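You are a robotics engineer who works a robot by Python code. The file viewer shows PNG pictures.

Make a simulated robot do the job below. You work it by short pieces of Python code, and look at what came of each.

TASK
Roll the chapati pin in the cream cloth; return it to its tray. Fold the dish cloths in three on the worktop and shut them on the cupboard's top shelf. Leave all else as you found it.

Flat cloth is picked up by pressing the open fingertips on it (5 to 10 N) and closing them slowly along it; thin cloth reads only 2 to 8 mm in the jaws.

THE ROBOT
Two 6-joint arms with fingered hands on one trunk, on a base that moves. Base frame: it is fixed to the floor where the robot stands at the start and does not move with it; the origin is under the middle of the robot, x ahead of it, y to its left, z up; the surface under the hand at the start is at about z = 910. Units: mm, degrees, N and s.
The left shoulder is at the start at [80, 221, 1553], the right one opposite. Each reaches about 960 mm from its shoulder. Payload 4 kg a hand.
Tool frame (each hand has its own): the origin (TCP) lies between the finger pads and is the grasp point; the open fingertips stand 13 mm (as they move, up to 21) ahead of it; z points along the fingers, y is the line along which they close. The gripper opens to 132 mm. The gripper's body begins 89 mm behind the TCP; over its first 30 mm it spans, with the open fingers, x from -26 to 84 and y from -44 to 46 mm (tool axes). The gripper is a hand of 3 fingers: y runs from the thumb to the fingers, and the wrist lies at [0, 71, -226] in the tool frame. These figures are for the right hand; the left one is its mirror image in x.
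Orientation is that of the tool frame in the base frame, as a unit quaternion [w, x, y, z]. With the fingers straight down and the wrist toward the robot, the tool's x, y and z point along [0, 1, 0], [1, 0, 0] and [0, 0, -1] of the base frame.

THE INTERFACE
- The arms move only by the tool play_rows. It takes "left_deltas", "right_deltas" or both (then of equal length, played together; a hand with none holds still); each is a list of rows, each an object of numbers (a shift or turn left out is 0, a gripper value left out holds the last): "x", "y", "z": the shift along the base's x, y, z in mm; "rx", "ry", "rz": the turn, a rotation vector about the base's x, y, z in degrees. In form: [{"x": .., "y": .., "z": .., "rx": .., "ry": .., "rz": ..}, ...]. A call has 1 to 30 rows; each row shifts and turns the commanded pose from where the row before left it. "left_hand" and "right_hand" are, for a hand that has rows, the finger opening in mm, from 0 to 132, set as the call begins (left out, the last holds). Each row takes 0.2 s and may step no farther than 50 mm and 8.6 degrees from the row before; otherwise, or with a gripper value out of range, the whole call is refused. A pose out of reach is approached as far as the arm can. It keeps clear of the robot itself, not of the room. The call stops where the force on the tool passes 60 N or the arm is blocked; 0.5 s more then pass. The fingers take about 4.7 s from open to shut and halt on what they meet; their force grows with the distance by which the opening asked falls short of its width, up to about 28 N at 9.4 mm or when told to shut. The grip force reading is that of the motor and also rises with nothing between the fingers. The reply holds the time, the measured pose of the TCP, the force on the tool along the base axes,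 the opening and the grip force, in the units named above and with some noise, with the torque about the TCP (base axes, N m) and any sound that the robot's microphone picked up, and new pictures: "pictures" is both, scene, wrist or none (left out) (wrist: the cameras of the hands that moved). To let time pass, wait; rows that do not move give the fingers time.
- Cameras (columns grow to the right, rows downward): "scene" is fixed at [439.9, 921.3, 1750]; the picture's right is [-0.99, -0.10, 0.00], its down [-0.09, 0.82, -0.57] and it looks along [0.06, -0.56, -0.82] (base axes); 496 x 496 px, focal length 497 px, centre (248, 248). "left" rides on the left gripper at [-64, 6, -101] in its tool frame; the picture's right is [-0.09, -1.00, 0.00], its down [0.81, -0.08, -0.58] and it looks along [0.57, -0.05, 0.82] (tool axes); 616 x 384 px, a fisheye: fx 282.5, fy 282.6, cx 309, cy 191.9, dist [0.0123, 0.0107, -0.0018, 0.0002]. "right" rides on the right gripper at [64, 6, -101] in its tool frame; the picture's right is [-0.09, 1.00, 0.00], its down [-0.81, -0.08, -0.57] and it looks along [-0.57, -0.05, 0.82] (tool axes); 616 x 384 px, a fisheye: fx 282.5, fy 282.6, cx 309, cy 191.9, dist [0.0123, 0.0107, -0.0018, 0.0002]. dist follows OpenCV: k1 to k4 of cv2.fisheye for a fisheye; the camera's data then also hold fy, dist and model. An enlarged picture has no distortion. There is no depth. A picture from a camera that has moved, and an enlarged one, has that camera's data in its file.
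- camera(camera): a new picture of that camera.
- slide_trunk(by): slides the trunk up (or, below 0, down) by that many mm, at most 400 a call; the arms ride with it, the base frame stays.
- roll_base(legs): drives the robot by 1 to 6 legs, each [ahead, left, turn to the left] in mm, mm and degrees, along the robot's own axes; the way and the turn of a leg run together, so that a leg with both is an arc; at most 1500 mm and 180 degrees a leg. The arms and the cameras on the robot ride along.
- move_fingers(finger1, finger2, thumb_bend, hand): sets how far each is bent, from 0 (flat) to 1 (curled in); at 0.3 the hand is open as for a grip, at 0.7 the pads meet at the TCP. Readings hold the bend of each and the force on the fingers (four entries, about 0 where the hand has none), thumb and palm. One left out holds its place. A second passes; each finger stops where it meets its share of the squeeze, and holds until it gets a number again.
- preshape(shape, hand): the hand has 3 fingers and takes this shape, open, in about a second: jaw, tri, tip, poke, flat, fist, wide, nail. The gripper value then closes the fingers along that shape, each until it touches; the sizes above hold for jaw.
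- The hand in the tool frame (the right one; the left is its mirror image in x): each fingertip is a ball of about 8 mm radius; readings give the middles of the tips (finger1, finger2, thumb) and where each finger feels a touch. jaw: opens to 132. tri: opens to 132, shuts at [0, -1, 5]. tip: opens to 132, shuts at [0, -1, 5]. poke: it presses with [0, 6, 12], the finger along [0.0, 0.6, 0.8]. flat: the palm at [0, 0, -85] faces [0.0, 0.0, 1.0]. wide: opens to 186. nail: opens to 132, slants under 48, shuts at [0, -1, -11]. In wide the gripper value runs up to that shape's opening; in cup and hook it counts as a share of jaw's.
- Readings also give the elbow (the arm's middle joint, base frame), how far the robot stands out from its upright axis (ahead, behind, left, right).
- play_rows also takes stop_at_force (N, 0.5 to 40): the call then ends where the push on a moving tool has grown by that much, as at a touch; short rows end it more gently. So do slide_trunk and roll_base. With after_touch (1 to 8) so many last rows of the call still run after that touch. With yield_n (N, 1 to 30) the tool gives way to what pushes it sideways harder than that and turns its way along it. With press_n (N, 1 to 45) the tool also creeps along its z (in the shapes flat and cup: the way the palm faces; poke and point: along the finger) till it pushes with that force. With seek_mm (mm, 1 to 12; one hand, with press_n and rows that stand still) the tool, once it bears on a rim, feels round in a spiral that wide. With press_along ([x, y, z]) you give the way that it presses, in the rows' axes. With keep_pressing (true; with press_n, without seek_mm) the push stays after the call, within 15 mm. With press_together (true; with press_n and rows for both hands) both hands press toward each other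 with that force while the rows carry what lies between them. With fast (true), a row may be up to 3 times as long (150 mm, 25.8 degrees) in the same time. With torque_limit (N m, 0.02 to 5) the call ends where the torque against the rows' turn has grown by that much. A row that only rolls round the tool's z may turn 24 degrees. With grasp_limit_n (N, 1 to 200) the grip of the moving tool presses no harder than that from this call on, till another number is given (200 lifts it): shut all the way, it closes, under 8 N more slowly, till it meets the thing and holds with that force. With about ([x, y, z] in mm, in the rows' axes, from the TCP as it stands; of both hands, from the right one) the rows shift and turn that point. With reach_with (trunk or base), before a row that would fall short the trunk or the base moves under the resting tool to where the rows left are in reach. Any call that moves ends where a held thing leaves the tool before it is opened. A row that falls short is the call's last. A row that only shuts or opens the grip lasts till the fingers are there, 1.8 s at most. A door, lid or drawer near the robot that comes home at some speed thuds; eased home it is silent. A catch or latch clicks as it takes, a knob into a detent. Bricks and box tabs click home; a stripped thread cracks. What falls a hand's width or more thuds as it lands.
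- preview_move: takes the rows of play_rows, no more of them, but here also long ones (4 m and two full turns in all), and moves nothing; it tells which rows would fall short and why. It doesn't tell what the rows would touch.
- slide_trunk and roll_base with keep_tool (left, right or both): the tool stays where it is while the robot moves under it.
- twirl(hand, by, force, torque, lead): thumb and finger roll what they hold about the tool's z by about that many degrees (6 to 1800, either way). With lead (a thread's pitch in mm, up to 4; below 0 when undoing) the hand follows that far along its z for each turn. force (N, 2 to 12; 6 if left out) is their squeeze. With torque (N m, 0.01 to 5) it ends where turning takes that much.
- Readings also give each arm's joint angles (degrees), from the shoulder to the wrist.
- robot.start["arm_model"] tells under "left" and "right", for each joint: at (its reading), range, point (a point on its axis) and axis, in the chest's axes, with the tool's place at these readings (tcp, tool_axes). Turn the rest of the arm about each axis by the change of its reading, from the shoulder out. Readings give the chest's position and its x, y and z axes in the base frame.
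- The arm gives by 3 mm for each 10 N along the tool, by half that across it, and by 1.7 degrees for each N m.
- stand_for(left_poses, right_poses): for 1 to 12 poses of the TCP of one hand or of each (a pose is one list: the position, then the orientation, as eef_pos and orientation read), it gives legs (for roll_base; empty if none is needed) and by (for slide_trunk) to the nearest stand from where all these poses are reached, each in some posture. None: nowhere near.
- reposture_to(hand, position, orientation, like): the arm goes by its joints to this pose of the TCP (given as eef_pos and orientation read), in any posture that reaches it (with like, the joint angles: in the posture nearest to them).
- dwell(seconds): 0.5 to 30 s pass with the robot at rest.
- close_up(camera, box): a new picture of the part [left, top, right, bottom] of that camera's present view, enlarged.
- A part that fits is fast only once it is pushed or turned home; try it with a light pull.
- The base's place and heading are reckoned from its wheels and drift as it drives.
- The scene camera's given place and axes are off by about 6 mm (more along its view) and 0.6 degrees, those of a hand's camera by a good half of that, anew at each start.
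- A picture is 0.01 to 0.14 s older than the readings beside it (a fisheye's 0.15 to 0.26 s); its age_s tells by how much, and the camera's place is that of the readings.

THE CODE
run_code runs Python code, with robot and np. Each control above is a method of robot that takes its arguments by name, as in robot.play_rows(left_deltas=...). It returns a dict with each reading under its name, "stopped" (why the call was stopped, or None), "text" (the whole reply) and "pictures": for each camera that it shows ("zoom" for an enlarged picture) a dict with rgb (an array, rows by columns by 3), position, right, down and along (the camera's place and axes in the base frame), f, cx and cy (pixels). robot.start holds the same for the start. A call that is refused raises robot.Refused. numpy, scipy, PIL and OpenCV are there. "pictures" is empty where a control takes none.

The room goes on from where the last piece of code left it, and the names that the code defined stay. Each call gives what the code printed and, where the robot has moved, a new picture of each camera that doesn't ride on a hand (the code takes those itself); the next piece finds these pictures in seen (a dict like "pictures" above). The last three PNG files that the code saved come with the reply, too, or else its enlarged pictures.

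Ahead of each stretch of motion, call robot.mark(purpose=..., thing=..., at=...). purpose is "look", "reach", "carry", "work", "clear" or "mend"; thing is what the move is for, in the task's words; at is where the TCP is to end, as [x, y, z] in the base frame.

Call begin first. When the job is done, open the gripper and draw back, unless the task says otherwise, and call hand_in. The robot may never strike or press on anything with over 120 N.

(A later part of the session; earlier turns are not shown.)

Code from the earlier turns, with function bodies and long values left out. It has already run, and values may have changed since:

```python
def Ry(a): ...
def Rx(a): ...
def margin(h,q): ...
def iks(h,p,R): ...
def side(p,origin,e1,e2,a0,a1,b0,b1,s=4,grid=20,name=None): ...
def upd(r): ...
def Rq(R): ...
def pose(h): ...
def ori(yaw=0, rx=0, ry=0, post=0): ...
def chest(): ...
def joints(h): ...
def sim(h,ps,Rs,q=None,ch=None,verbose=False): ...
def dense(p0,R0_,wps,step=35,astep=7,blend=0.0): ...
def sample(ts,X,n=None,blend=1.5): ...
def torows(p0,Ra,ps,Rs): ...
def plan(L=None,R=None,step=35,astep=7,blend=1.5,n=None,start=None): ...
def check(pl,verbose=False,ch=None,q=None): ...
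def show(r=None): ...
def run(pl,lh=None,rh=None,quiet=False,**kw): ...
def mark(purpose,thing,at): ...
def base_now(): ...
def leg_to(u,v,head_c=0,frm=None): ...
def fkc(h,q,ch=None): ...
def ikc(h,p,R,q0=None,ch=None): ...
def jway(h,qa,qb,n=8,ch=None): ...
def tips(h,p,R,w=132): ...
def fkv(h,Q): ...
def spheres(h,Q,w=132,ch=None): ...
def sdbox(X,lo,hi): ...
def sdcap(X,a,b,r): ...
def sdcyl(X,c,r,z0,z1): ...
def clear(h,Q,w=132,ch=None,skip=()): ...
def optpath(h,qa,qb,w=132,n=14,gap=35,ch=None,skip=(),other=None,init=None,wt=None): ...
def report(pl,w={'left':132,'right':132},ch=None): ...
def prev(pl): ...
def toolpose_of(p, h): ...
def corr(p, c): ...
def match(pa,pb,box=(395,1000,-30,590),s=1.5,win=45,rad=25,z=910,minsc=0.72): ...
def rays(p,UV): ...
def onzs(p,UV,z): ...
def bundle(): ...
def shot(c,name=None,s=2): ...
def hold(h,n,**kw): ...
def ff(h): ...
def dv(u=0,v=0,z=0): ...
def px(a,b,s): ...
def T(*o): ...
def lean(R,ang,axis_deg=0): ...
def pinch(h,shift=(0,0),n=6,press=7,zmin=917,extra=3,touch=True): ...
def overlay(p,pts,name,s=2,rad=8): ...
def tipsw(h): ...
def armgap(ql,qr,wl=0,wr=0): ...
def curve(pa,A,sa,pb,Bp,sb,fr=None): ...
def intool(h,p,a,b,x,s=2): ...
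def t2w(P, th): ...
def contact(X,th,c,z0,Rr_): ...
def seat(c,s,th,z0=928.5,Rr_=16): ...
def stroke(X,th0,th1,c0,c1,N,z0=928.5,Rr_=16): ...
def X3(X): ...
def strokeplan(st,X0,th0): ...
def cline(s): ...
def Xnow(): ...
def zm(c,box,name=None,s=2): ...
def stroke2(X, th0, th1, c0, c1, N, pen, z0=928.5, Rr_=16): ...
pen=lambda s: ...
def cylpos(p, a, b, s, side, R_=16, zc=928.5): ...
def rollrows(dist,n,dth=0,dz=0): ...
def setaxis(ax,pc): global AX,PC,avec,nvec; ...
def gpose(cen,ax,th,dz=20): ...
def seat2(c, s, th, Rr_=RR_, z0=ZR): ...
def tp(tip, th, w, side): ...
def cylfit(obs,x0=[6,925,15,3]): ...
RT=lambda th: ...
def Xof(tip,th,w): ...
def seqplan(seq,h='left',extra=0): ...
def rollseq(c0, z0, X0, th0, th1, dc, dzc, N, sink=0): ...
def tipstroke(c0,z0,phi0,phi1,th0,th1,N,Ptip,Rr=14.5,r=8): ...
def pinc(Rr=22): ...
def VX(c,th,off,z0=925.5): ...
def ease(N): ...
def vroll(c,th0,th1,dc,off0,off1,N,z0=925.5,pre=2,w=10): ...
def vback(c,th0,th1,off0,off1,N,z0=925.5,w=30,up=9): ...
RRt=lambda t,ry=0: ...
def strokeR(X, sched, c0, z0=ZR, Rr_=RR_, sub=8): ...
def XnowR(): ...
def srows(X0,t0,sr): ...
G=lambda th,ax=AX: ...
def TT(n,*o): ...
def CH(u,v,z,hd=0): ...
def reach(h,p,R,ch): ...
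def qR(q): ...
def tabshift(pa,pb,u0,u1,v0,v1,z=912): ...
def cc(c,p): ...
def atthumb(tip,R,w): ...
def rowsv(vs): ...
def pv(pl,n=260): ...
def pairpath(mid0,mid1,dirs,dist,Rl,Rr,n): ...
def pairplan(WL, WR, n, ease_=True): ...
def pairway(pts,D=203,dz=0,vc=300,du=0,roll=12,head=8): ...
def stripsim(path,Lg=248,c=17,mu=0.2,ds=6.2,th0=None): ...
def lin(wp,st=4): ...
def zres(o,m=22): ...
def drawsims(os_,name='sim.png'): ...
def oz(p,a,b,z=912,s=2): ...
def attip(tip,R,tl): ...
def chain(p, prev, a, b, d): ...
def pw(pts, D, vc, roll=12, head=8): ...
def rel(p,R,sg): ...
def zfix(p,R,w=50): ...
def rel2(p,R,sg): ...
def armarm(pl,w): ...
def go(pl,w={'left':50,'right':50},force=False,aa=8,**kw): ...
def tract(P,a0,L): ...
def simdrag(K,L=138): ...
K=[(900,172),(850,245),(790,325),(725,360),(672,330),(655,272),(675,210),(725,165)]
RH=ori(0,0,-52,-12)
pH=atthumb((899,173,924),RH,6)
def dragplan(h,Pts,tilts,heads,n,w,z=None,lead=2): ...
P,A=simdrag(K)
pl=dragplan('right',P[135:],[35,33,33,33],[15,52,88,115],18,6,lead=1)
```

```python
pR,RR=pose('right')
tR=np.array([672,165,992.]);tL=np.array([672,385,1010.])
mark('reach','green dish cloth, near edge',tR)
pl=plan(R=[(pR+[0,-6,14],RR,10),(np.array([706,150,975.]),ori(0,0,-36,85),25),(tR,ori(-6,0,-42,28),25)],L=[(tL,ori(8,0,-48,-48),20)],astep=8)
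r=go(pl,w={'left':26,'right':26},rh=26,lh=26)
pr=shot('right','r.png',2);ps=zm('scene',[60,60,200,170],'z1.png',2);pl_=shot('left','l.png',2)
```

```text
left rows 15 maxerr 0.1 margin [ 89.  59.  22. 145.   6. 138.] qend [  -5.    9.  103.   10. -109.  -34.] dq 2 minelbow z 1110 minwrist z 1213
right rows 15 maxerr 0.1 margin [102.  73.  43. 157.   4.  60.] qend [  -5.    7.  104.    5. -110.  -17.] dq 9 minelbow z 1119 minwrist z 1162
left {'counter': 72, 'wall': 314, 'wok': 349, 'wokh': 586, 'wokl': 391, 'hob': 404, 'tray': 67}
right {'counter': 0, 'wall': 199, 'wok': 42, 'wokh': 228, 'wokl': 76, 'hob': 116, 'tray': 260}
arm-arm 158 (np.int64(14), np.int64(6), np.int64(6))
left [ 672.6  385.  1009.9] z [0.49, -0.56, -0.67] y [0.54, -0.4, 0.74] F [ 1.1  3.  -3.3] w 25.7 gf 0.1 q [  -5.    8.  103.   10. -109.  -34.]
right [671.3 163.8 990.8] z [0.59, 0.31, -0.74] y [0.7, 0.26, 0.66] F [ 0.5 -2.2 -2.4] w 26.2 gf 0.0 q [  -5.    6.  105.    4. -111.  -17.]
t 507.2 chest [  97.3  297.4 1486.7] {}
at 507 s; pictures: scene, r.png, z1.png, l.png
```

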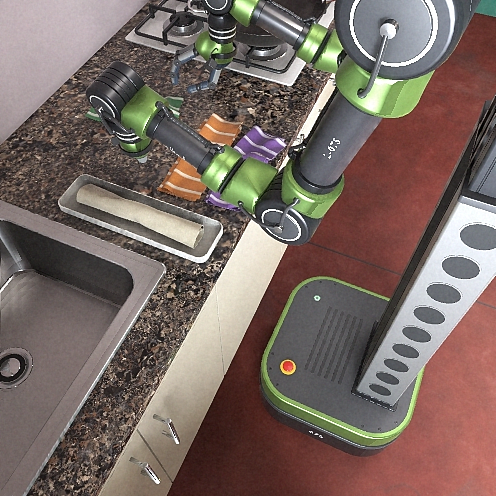

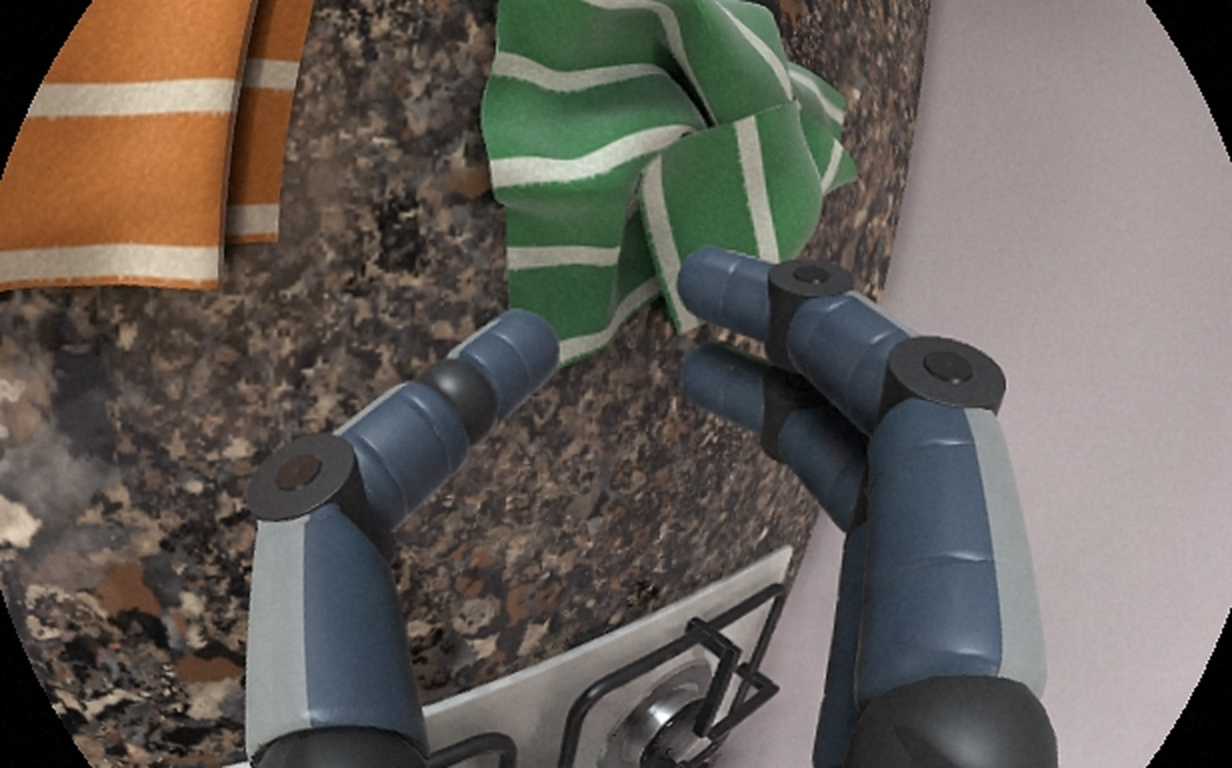

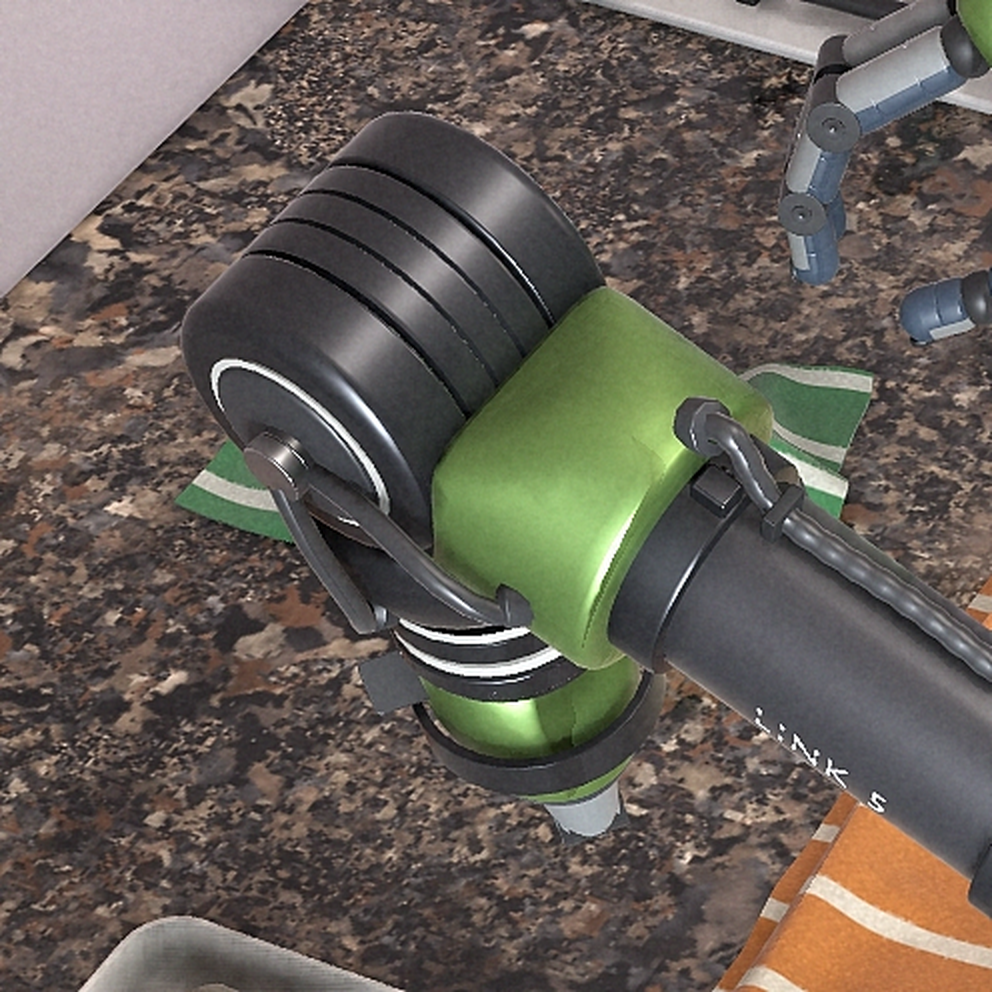

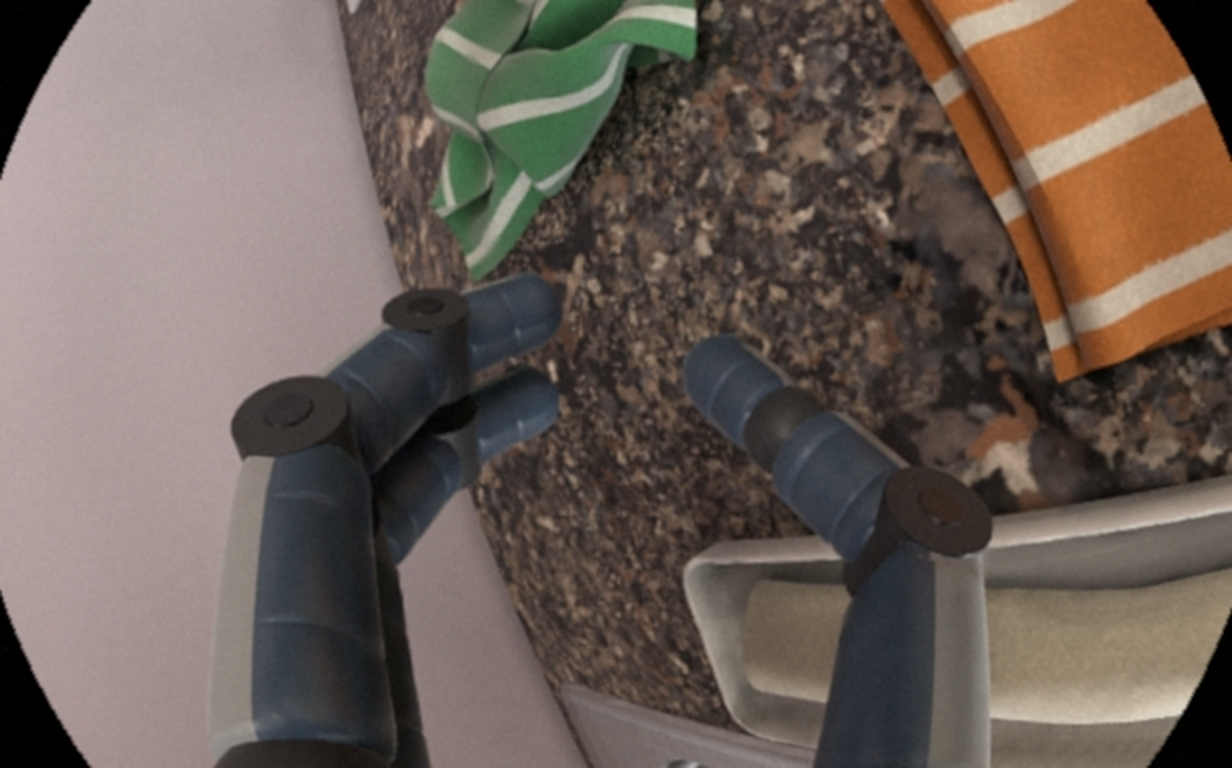

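```python
zr=zm('right',[225,0,440,200],'z1.png',2);zl=zm('left',[200,0,360,150],'z2.png',2)
```

```text
at 507 s; pictures: z1.png, z2.png
```

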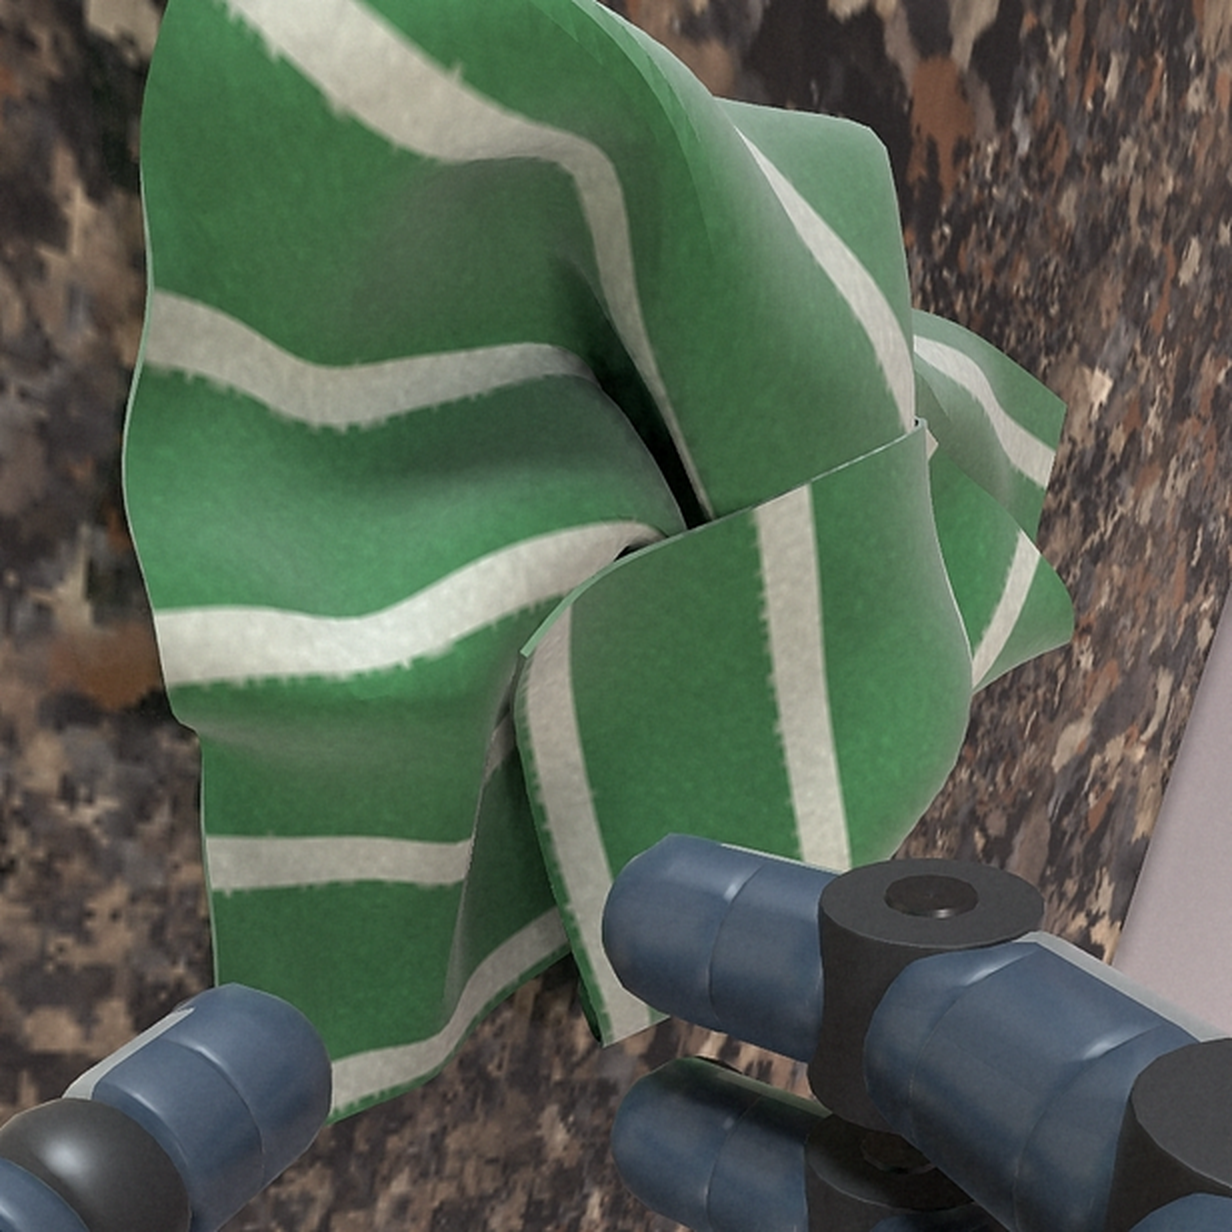

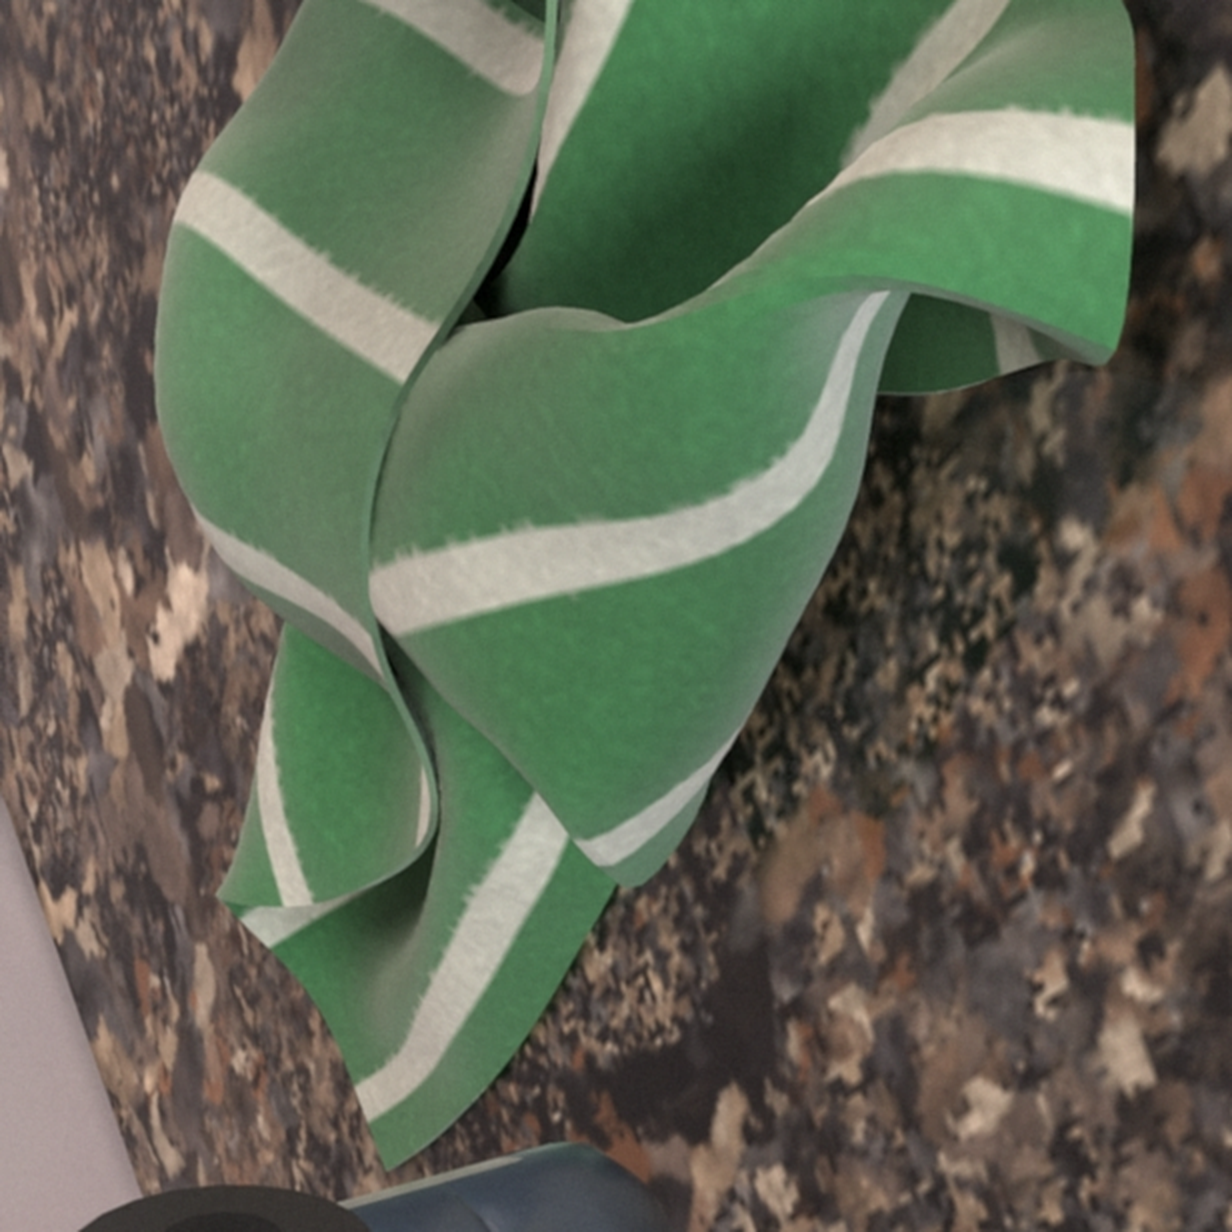

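```python
print('H',oz(ps,873,374,913.5),'S6',oz(ps,849,447,913.5),oz(zr,206,862,913.5))
S6=TT('S6',(ps,849,447,2),(zr,206,862,2))
S5=TT('S5',(ps,848,488,2),(zr,160,645,2))
for x in chain(zr,S5,148,325,38.7): print('S4',x.round(1))
S3=TT('S3',(pr,500,-3,2),(zl,1133,165,2))
for z_ in(915,925,935,945,955): print(z_,'S4',oz(zr,148,325,z_),'arch',oz(zr,124,470,z_),'S3',oz(zl,1133,165,z_),'pk',oz(zl,1110,358,z_),'S2',oz(zl,895,293,z_),'S1u',oz(zl,1018,370,z_))
TT('G',(zl,388,1170,2),(zr,1064,403,2),(ps,177,503,2))
TT('S5top',(zl,422,352,2),(zr,918,422,2))
for z_ in(940,950,960):print('F',oz(zr,523,655,z_))
print('ridge',oz(zr,440,1078,918),oz(zr,470,860,920),'P1',oz(zr,603,1045,928))
```

```text
H [699. 129. 914.] S6 [688. 167. 913.] [687. 172. 914.]
S6 [684.5 172.2 918.4] [0.1 0.1]
S5 [670.3 198.  925.2] [0.2 0.2]
S4 [672.2 234.2 911.5]
S4 [653.7 224.3 948.2]
S3 [674.2 258.9 905.4] [2. 2.]
915 S4 [670. 233. 915.] arch [669. 217. 915.] S3 [672. 265. 915.] pk [681. 279. 915.] S2 [704. 253. 915.] S1u [692. 272. 915.]
925 S4 [665. 231. 925.] arch [664. 216. 925.] S3 [666. 272. 925.] pk [676. 285. 925.] S2 [697. 261. 925.] S1u [686. 279. 925.]
935 S4 [660. 228. 935.] arch [659. 214. 935.] S3 [661. 279. 935.] pk [670. 292. 935.] S2 [690. 269. 935.] S1u [680. 285. 935.]
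945 S4 [655. 225. 945.] arch [654. 212. 945.] S3 [656. 287. 945.] pk [664. 298. 945.] S2 [683. 277. 945.] S1u [673. 292. 945.]
955 S4 [650. 222. 955.] arch [649. 211. 955.] S3 [651. 294. 955.] pk [658. 304. 955.] S2 [676. 284. 955.] S1u [667. 299. 955.]
G [888.4 289.8 912.5] [1.1 1.  0.8]
S5top [742.1 242.1 965. ] [7.8 7.8]
F [716. 206. 940.]
F [707. 205. 950.]
F [697. 204. 960.]
ridge [734. 140. 918.] [731. 177. 920.] P1 [763. 148. 928.]
at 507 s; pictures: none, as the robot has not moved
```

```python
RR=ori(0,0,-34,6);pA=atthumb((644,213,921.3),RR,16)
mark('reach','green dish cloth, near edge',pA)
pl=plan(R=[(pA+[-3,-8,30],ori(-2,0,-37,10),20),(pA+[-1,0,8],RR,12),(pA,RR,6)],L=[(np.array([650,372,1000.]),ori(8,0,-48,-55),6)])
r=go(pl,w={'left':26,'right':16},rh=16)
print(tipsw('right'))
zr2=zm('right',[225,60,400,240],'z1.png',2);zl2=zm('left',[200,0,400,180],'z2.png',2);pr=shot('right','r.png',2);pl_=shot('left',None,2)
```

```text
left rows 8 maxerr 0.0 margin [102.  73.  44. 154.   6. 132.] qend [  -5.    7.  103.   10. -109.  -40.] dq 1 minelbow z 1120 minwrist z 1203
right rows 8 maxerr 0.2 margin [ 89.  72.  43. 160.   4. 158.] qend [ -18.    9.   94.    1. -109.   12.] dq 9 minelbow z 1118 minwrist z 1161
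left {'counter': 62, 'wall': 315, 'wok': 332, 'wokh': 579, 'wokl': 385, 'hob': 390, 'tray': 70}
right {'counter': 2, 'wall': 321, 'wok': 77, 'wokh': 258, 'wokl': 176, 'hob': 163, 'tray': 187}
arm-arm 67 (np.int64(7), np.int64(0), np.int64(6))
left [ 650.  372. 1000.] z [0.43, -0.61, -0.67] y [0.49, -0.46, 0.74] F [ 2.   3.4 -3.8] w 25.7 gf 0.0 q [  -6.    7.  104.   10. -109.  -40.]
right [655.9 214.8 934.1] z [0.56, 0.06, -0.83] y [0.82, 0.08, 0.56] F [ 0.2 -1.3 -1.9] w 15.5 gf 0.1 q [ -18.    8.   95.    1. -109.   12.]
t 509.1 chest [  97.2  297.7 1486.7] {}
[[669.7 228.5 939.5]
 [673.4 204.5 939.2]
 [643.9 213.3 921.7]]
at 509 s; pictures: scene, z1.png, z2.png, r.png
```

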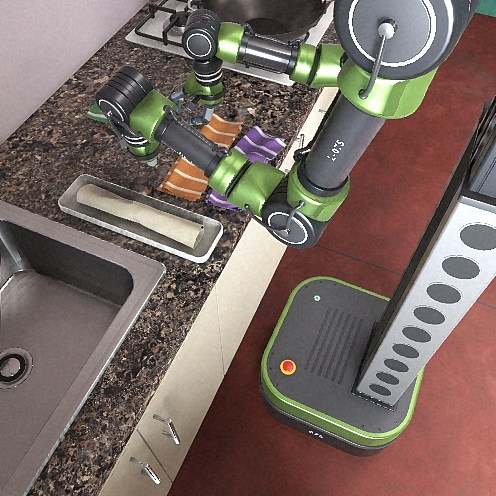

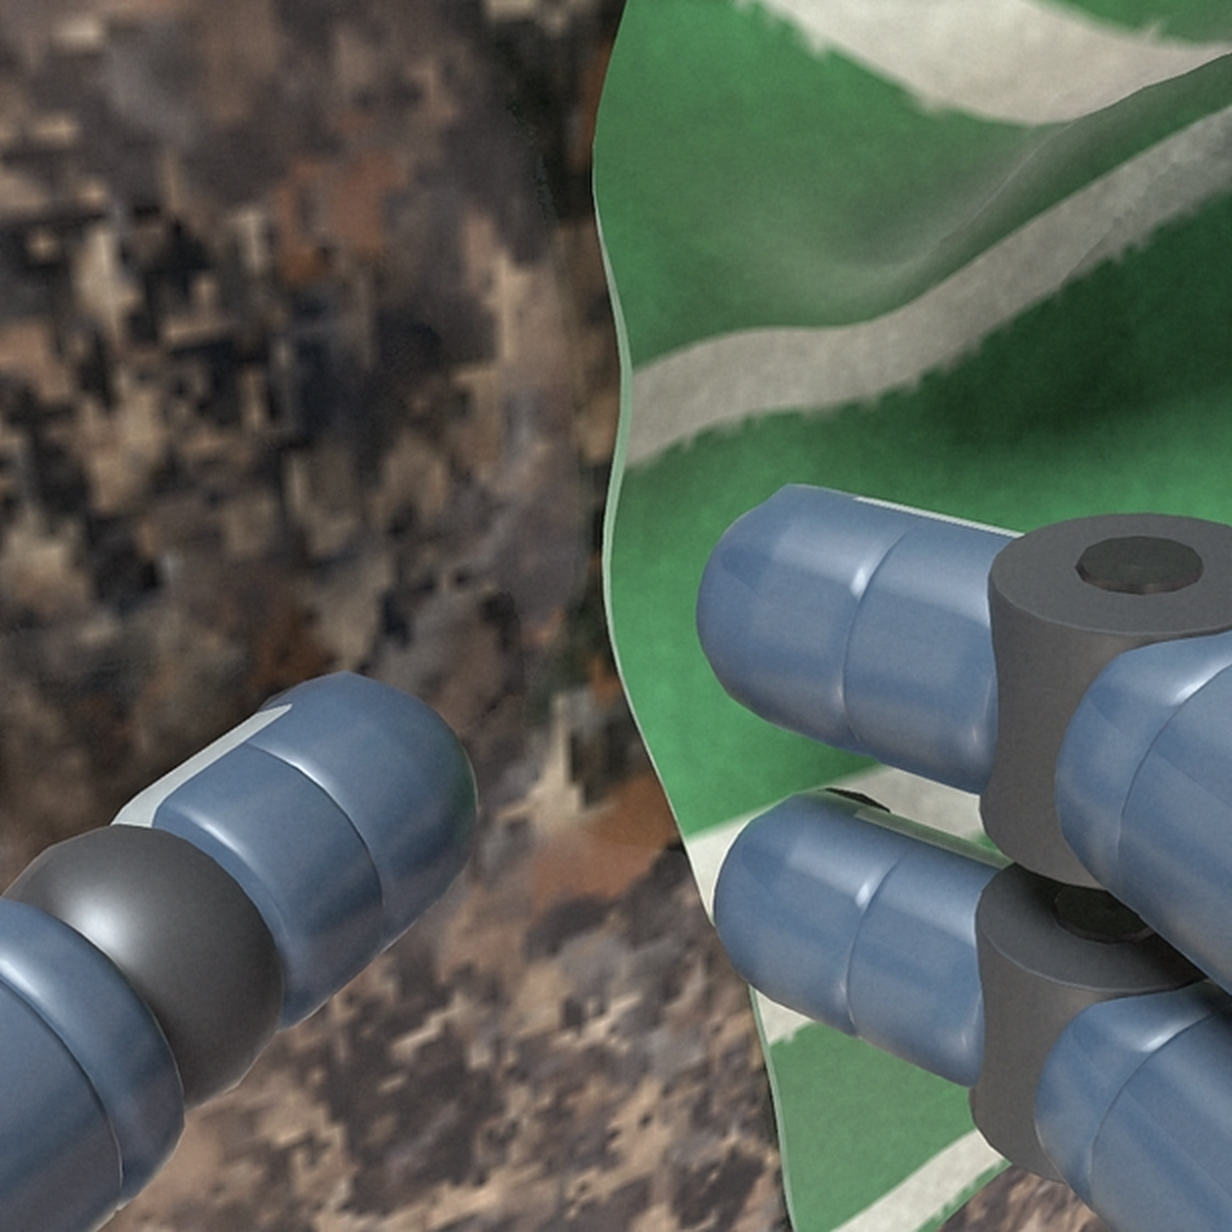

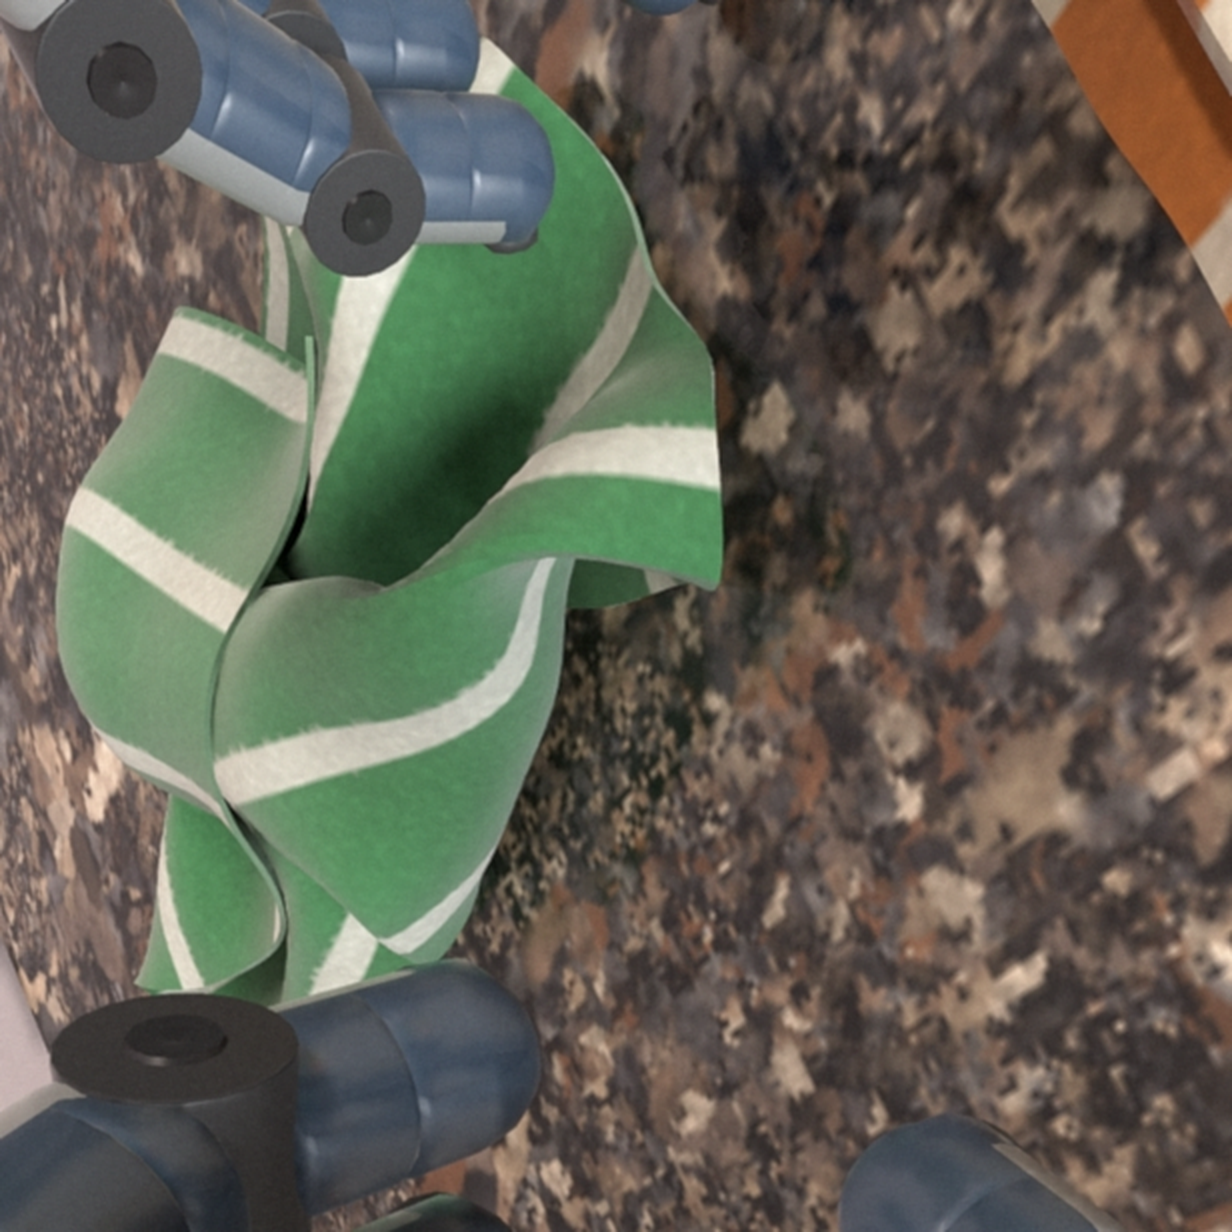

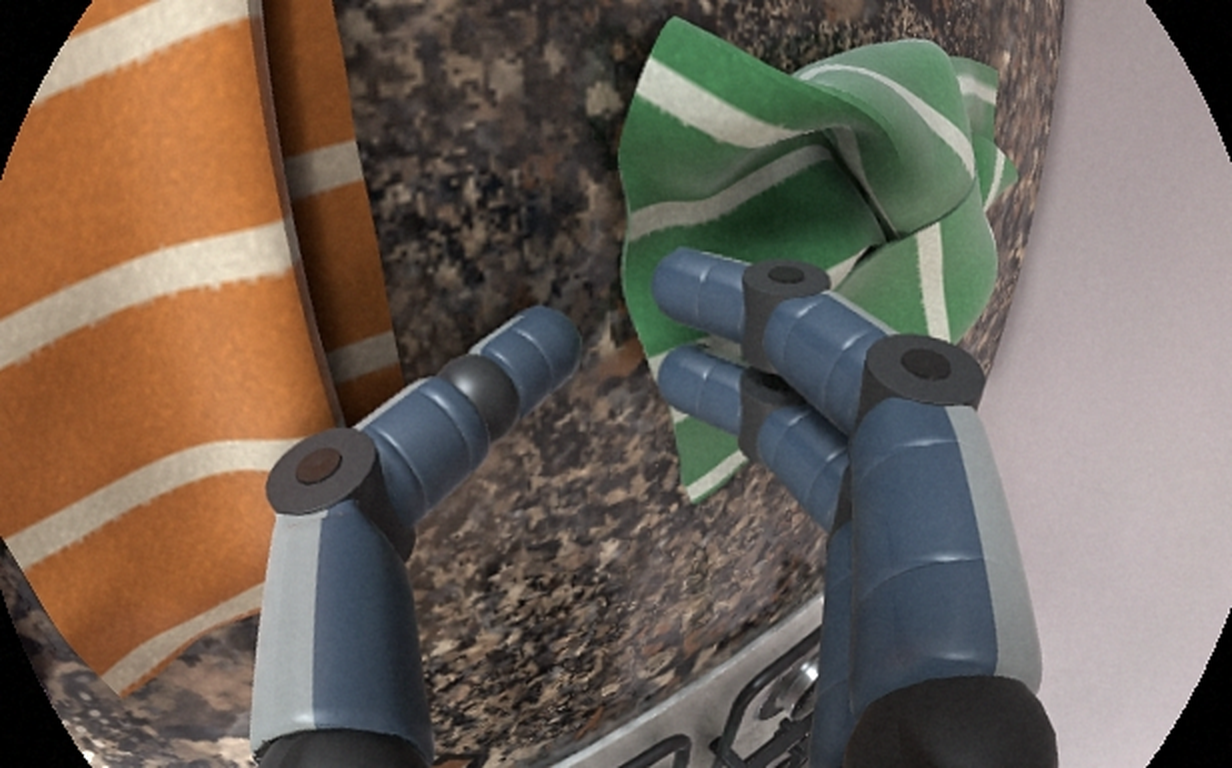

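```python
TT('S5',(zr2,700,890,2),(zl2,500,55,2),(zr,160,645,2))
TT('S4',(zr2,628,420,2),(zl2,648,268,2),(zr,148,325,2))
TT('S3',(pr,645,75,2),(zl2,716,458,2))
TT('peak',(pr,675,17,2),(zl2,716,587,2))
TT('arch',(zr2,610,640,2),(zl2,605,160,2))
TT('F',(zl2,309,340,2),(zr,523,655,2))
TT('S2',(zl2,560,558,2),(zl,895,293,2))
TT('S1u',(zl2,662,588,2),(zl,1018,370,2))
```

```text
S5 [671.6 198.  923.1] [1.7 1.7 0.2]
S4 [671.2 233.6 913.3] [1.4 1.5 0.1]
S3 [668.1 270.2 922.9] [1.5 1.5]
peak [677.1 283.2 922.3] [0.9 0.9]
arch [669.7 216.1 913.2] [1.3 1.3]
F [716.8 206.2 937.9] [0.7 0.7]
S2 [694.5 264.  928.9] [0.2 0.2]
S1u [700.2 263.5 902.9] [0.2 0.2]
at 509 s; pictures: none, as the robot has not moved
```

```python
RA=ori(0,0,-4,17)
pA=atthumb((660,194,920.8),RA,17);print(pA,reach('right',pA,RA,CH(97,298,1586.6)))
mark('reach','green dish cloth, near edge',pA)
r=upd(robot.slide_trunk(by=100,keep_tool='both'));show(r)
pl=plan(R=[(np.array([662,207,942.]),ori(0,0,-20,11),10),(pA+[-2,0,13],RA,8)])
r=go(pl,w={'left':26,'right':16})
print(tipsw('right'))
zr2=zm('right',[225,80,400,250],'z1.png',2);zl2=zm('left',[200,0,400,180],'z2.png',2)
```

```text
[676.4 199.  925.9] [array([ -14.,   41.,   24.,   -2., -102.,   -3.])]
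left [ 650.3  371.9 1000.2] z [0.43, -0.61, -0.67] y [0.5, -0.46, 0.74] F [ 1.5  3.3 -4. ] w 25.7 gf 0.1 q [ -6.   5.  89.  10. -93. -43.]
right [656.7 214.6 933.6] z [0.56, 0.06, -0.83] y [0.82, 0.08, 0.56] F [ 0.7 -0.8 -2.4] w 15.3 gf 0.0 q [-18.   9.  78.   1. -92.  12.]
t 511.2 chest [  97.3  297.6 1586.7] {}
right rows 7 maxerr 0.1 margin [ 90.  76.  32. 162.   6. 161.] qend [ -14.   38.   34.   -2. -108.   -3.] dq 11 minelbow z 1225 minwrist z 1163
right {'counter': 3, 'wall': 218, 'wok': 141, 'wokh': 307, 'wokl': 192, 'hob': 210, 'tray': 189}
arm-arm 62 (np.int64(4), np.int64(0), np.int64(6))
left [ 649.7  372.1 1000.5] z [0.43, -0.61, -0.67] y [0.5, -0.46, 0.74] F [ 1.3  3.1 -4.1] w 25.7 gf 0.0 q [ -6.   5.  90.  10. -93. -43.]
right [674.5 198.9 939.1] z [0.06, 0.02, -1.0] y [0.95, 0.29, 0.07] F [0.3 0.1 0. ] w 15.3 gf 0.0 q [ -14.   36.   37.   -2. -109.   -3.]
t 513.2 chest [  98.   297.8 1586.6] {}
[[685.9 215.1 936. ]
 [694.  192.2 935.3]
 [658.5 193.7 934.6]]
at 513 s; pictures: scene, z1.png, z2.png
```

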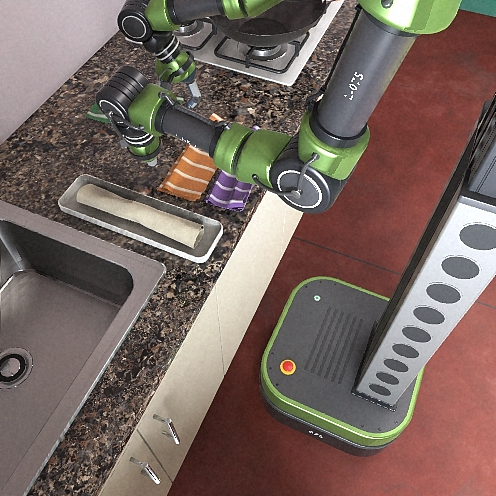

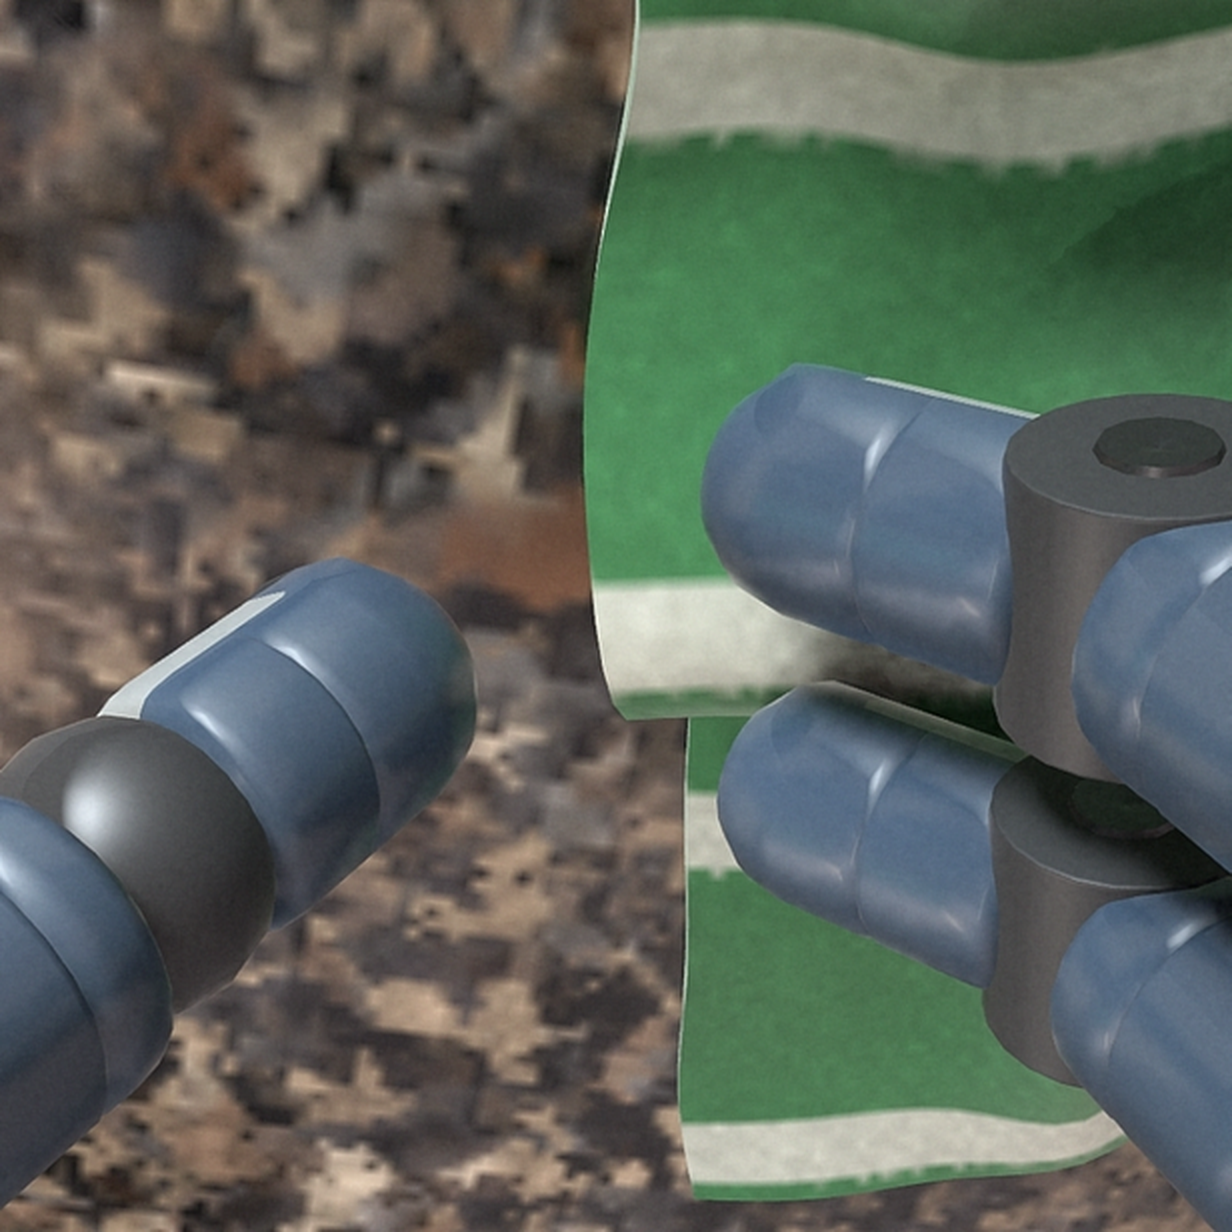

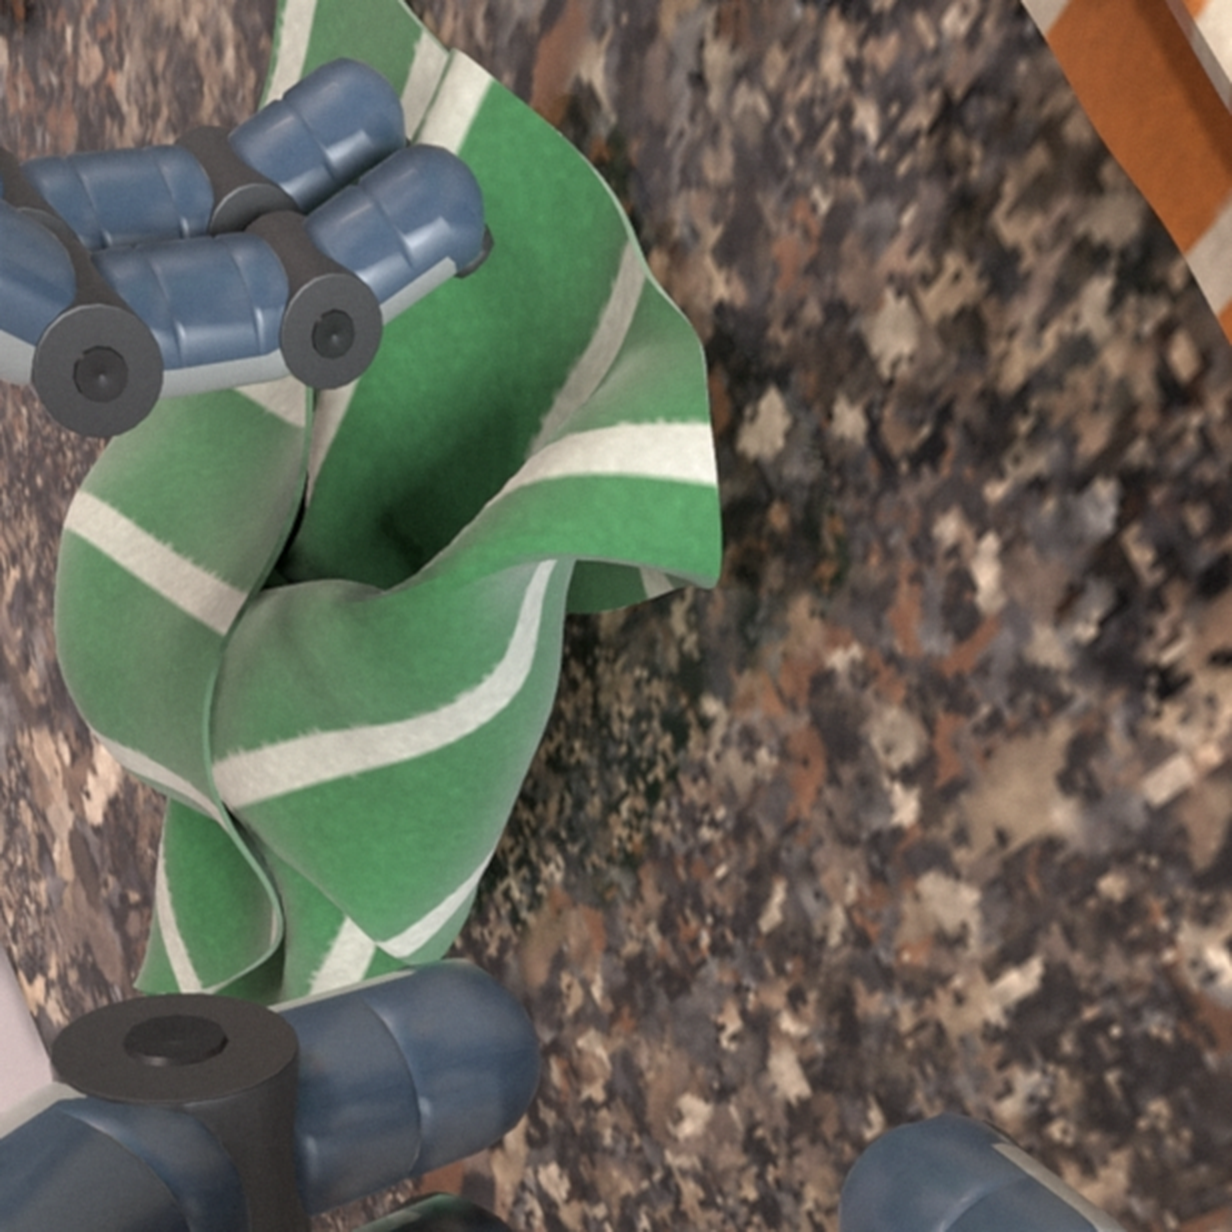

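```python
pl=plan(R=[(pA+[-1,1,4],RA,4),(pA+[-1,1,-2],RA,2.5)])
r=go(pl,w={'left':26,'right':16},stop_at_force=4)
ff('right');print(tipsw('right'))
zr2=zm('right',[225,80,400,250],'z1.png',2);zl2=zm('left',[200,0,400,180],'z2.png',2)
```

```text
right rows 7 maxerr 0.1 margin [ 93.  82.  22. 162.   8. 169.] qend [ -14.   42.   24.   -2. -101.   -2.] dq 2 minelbow z 1314 minwrist z 1154
right {'counter': 0, 'wall': 217, 'wok': 145, 'wokh': 345, 'wokl': 187, 'hob': 206, 'tray': 200}
arm-arm 59 (np.int64(6), np.int64(0), np.int64(6))
STOPPED stopped in row 7 (right hand): the force on the tool changed by as much as was asked; the commanded pose now lies on the row's line, as far along as the tool got
left [ 650.5  372.3 1000.3] z [0.43, -0.61, -0.67] y [0.5, -0.46, 0.74] F [ 1.3  3.2 -3.3] w 25.7 gf 0.0 q [ -6.   5.  90.  10. -93. -43.]
right [675.5 200.5 925.9] z [0.06, 0.02, -1.0] y [0.95, 0.29, 0.06] F [0.2 0.7 1.6] w 15.6 gf 0.0 q [ -14.   39.   29.   -2. -104.   -3.]
t 515.2 chest [  98.4  298.  1586.5] {}
right ff [0.0, 0.0, 0.0, 0.0, 1.4, 0.0] tips [[12.2, 15.5, 4.1], [-12.1, 16.4, 4.9], [-0.3, -17.0, 3.4]] bend [0.65, 0.65, 0.65]
[[687.  216.7 922.8]
 [695.  193.7 922.1]
 [659.6 195.3 921.4]]
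at 515 s; pictures: scene, z1.png, z2.png
```

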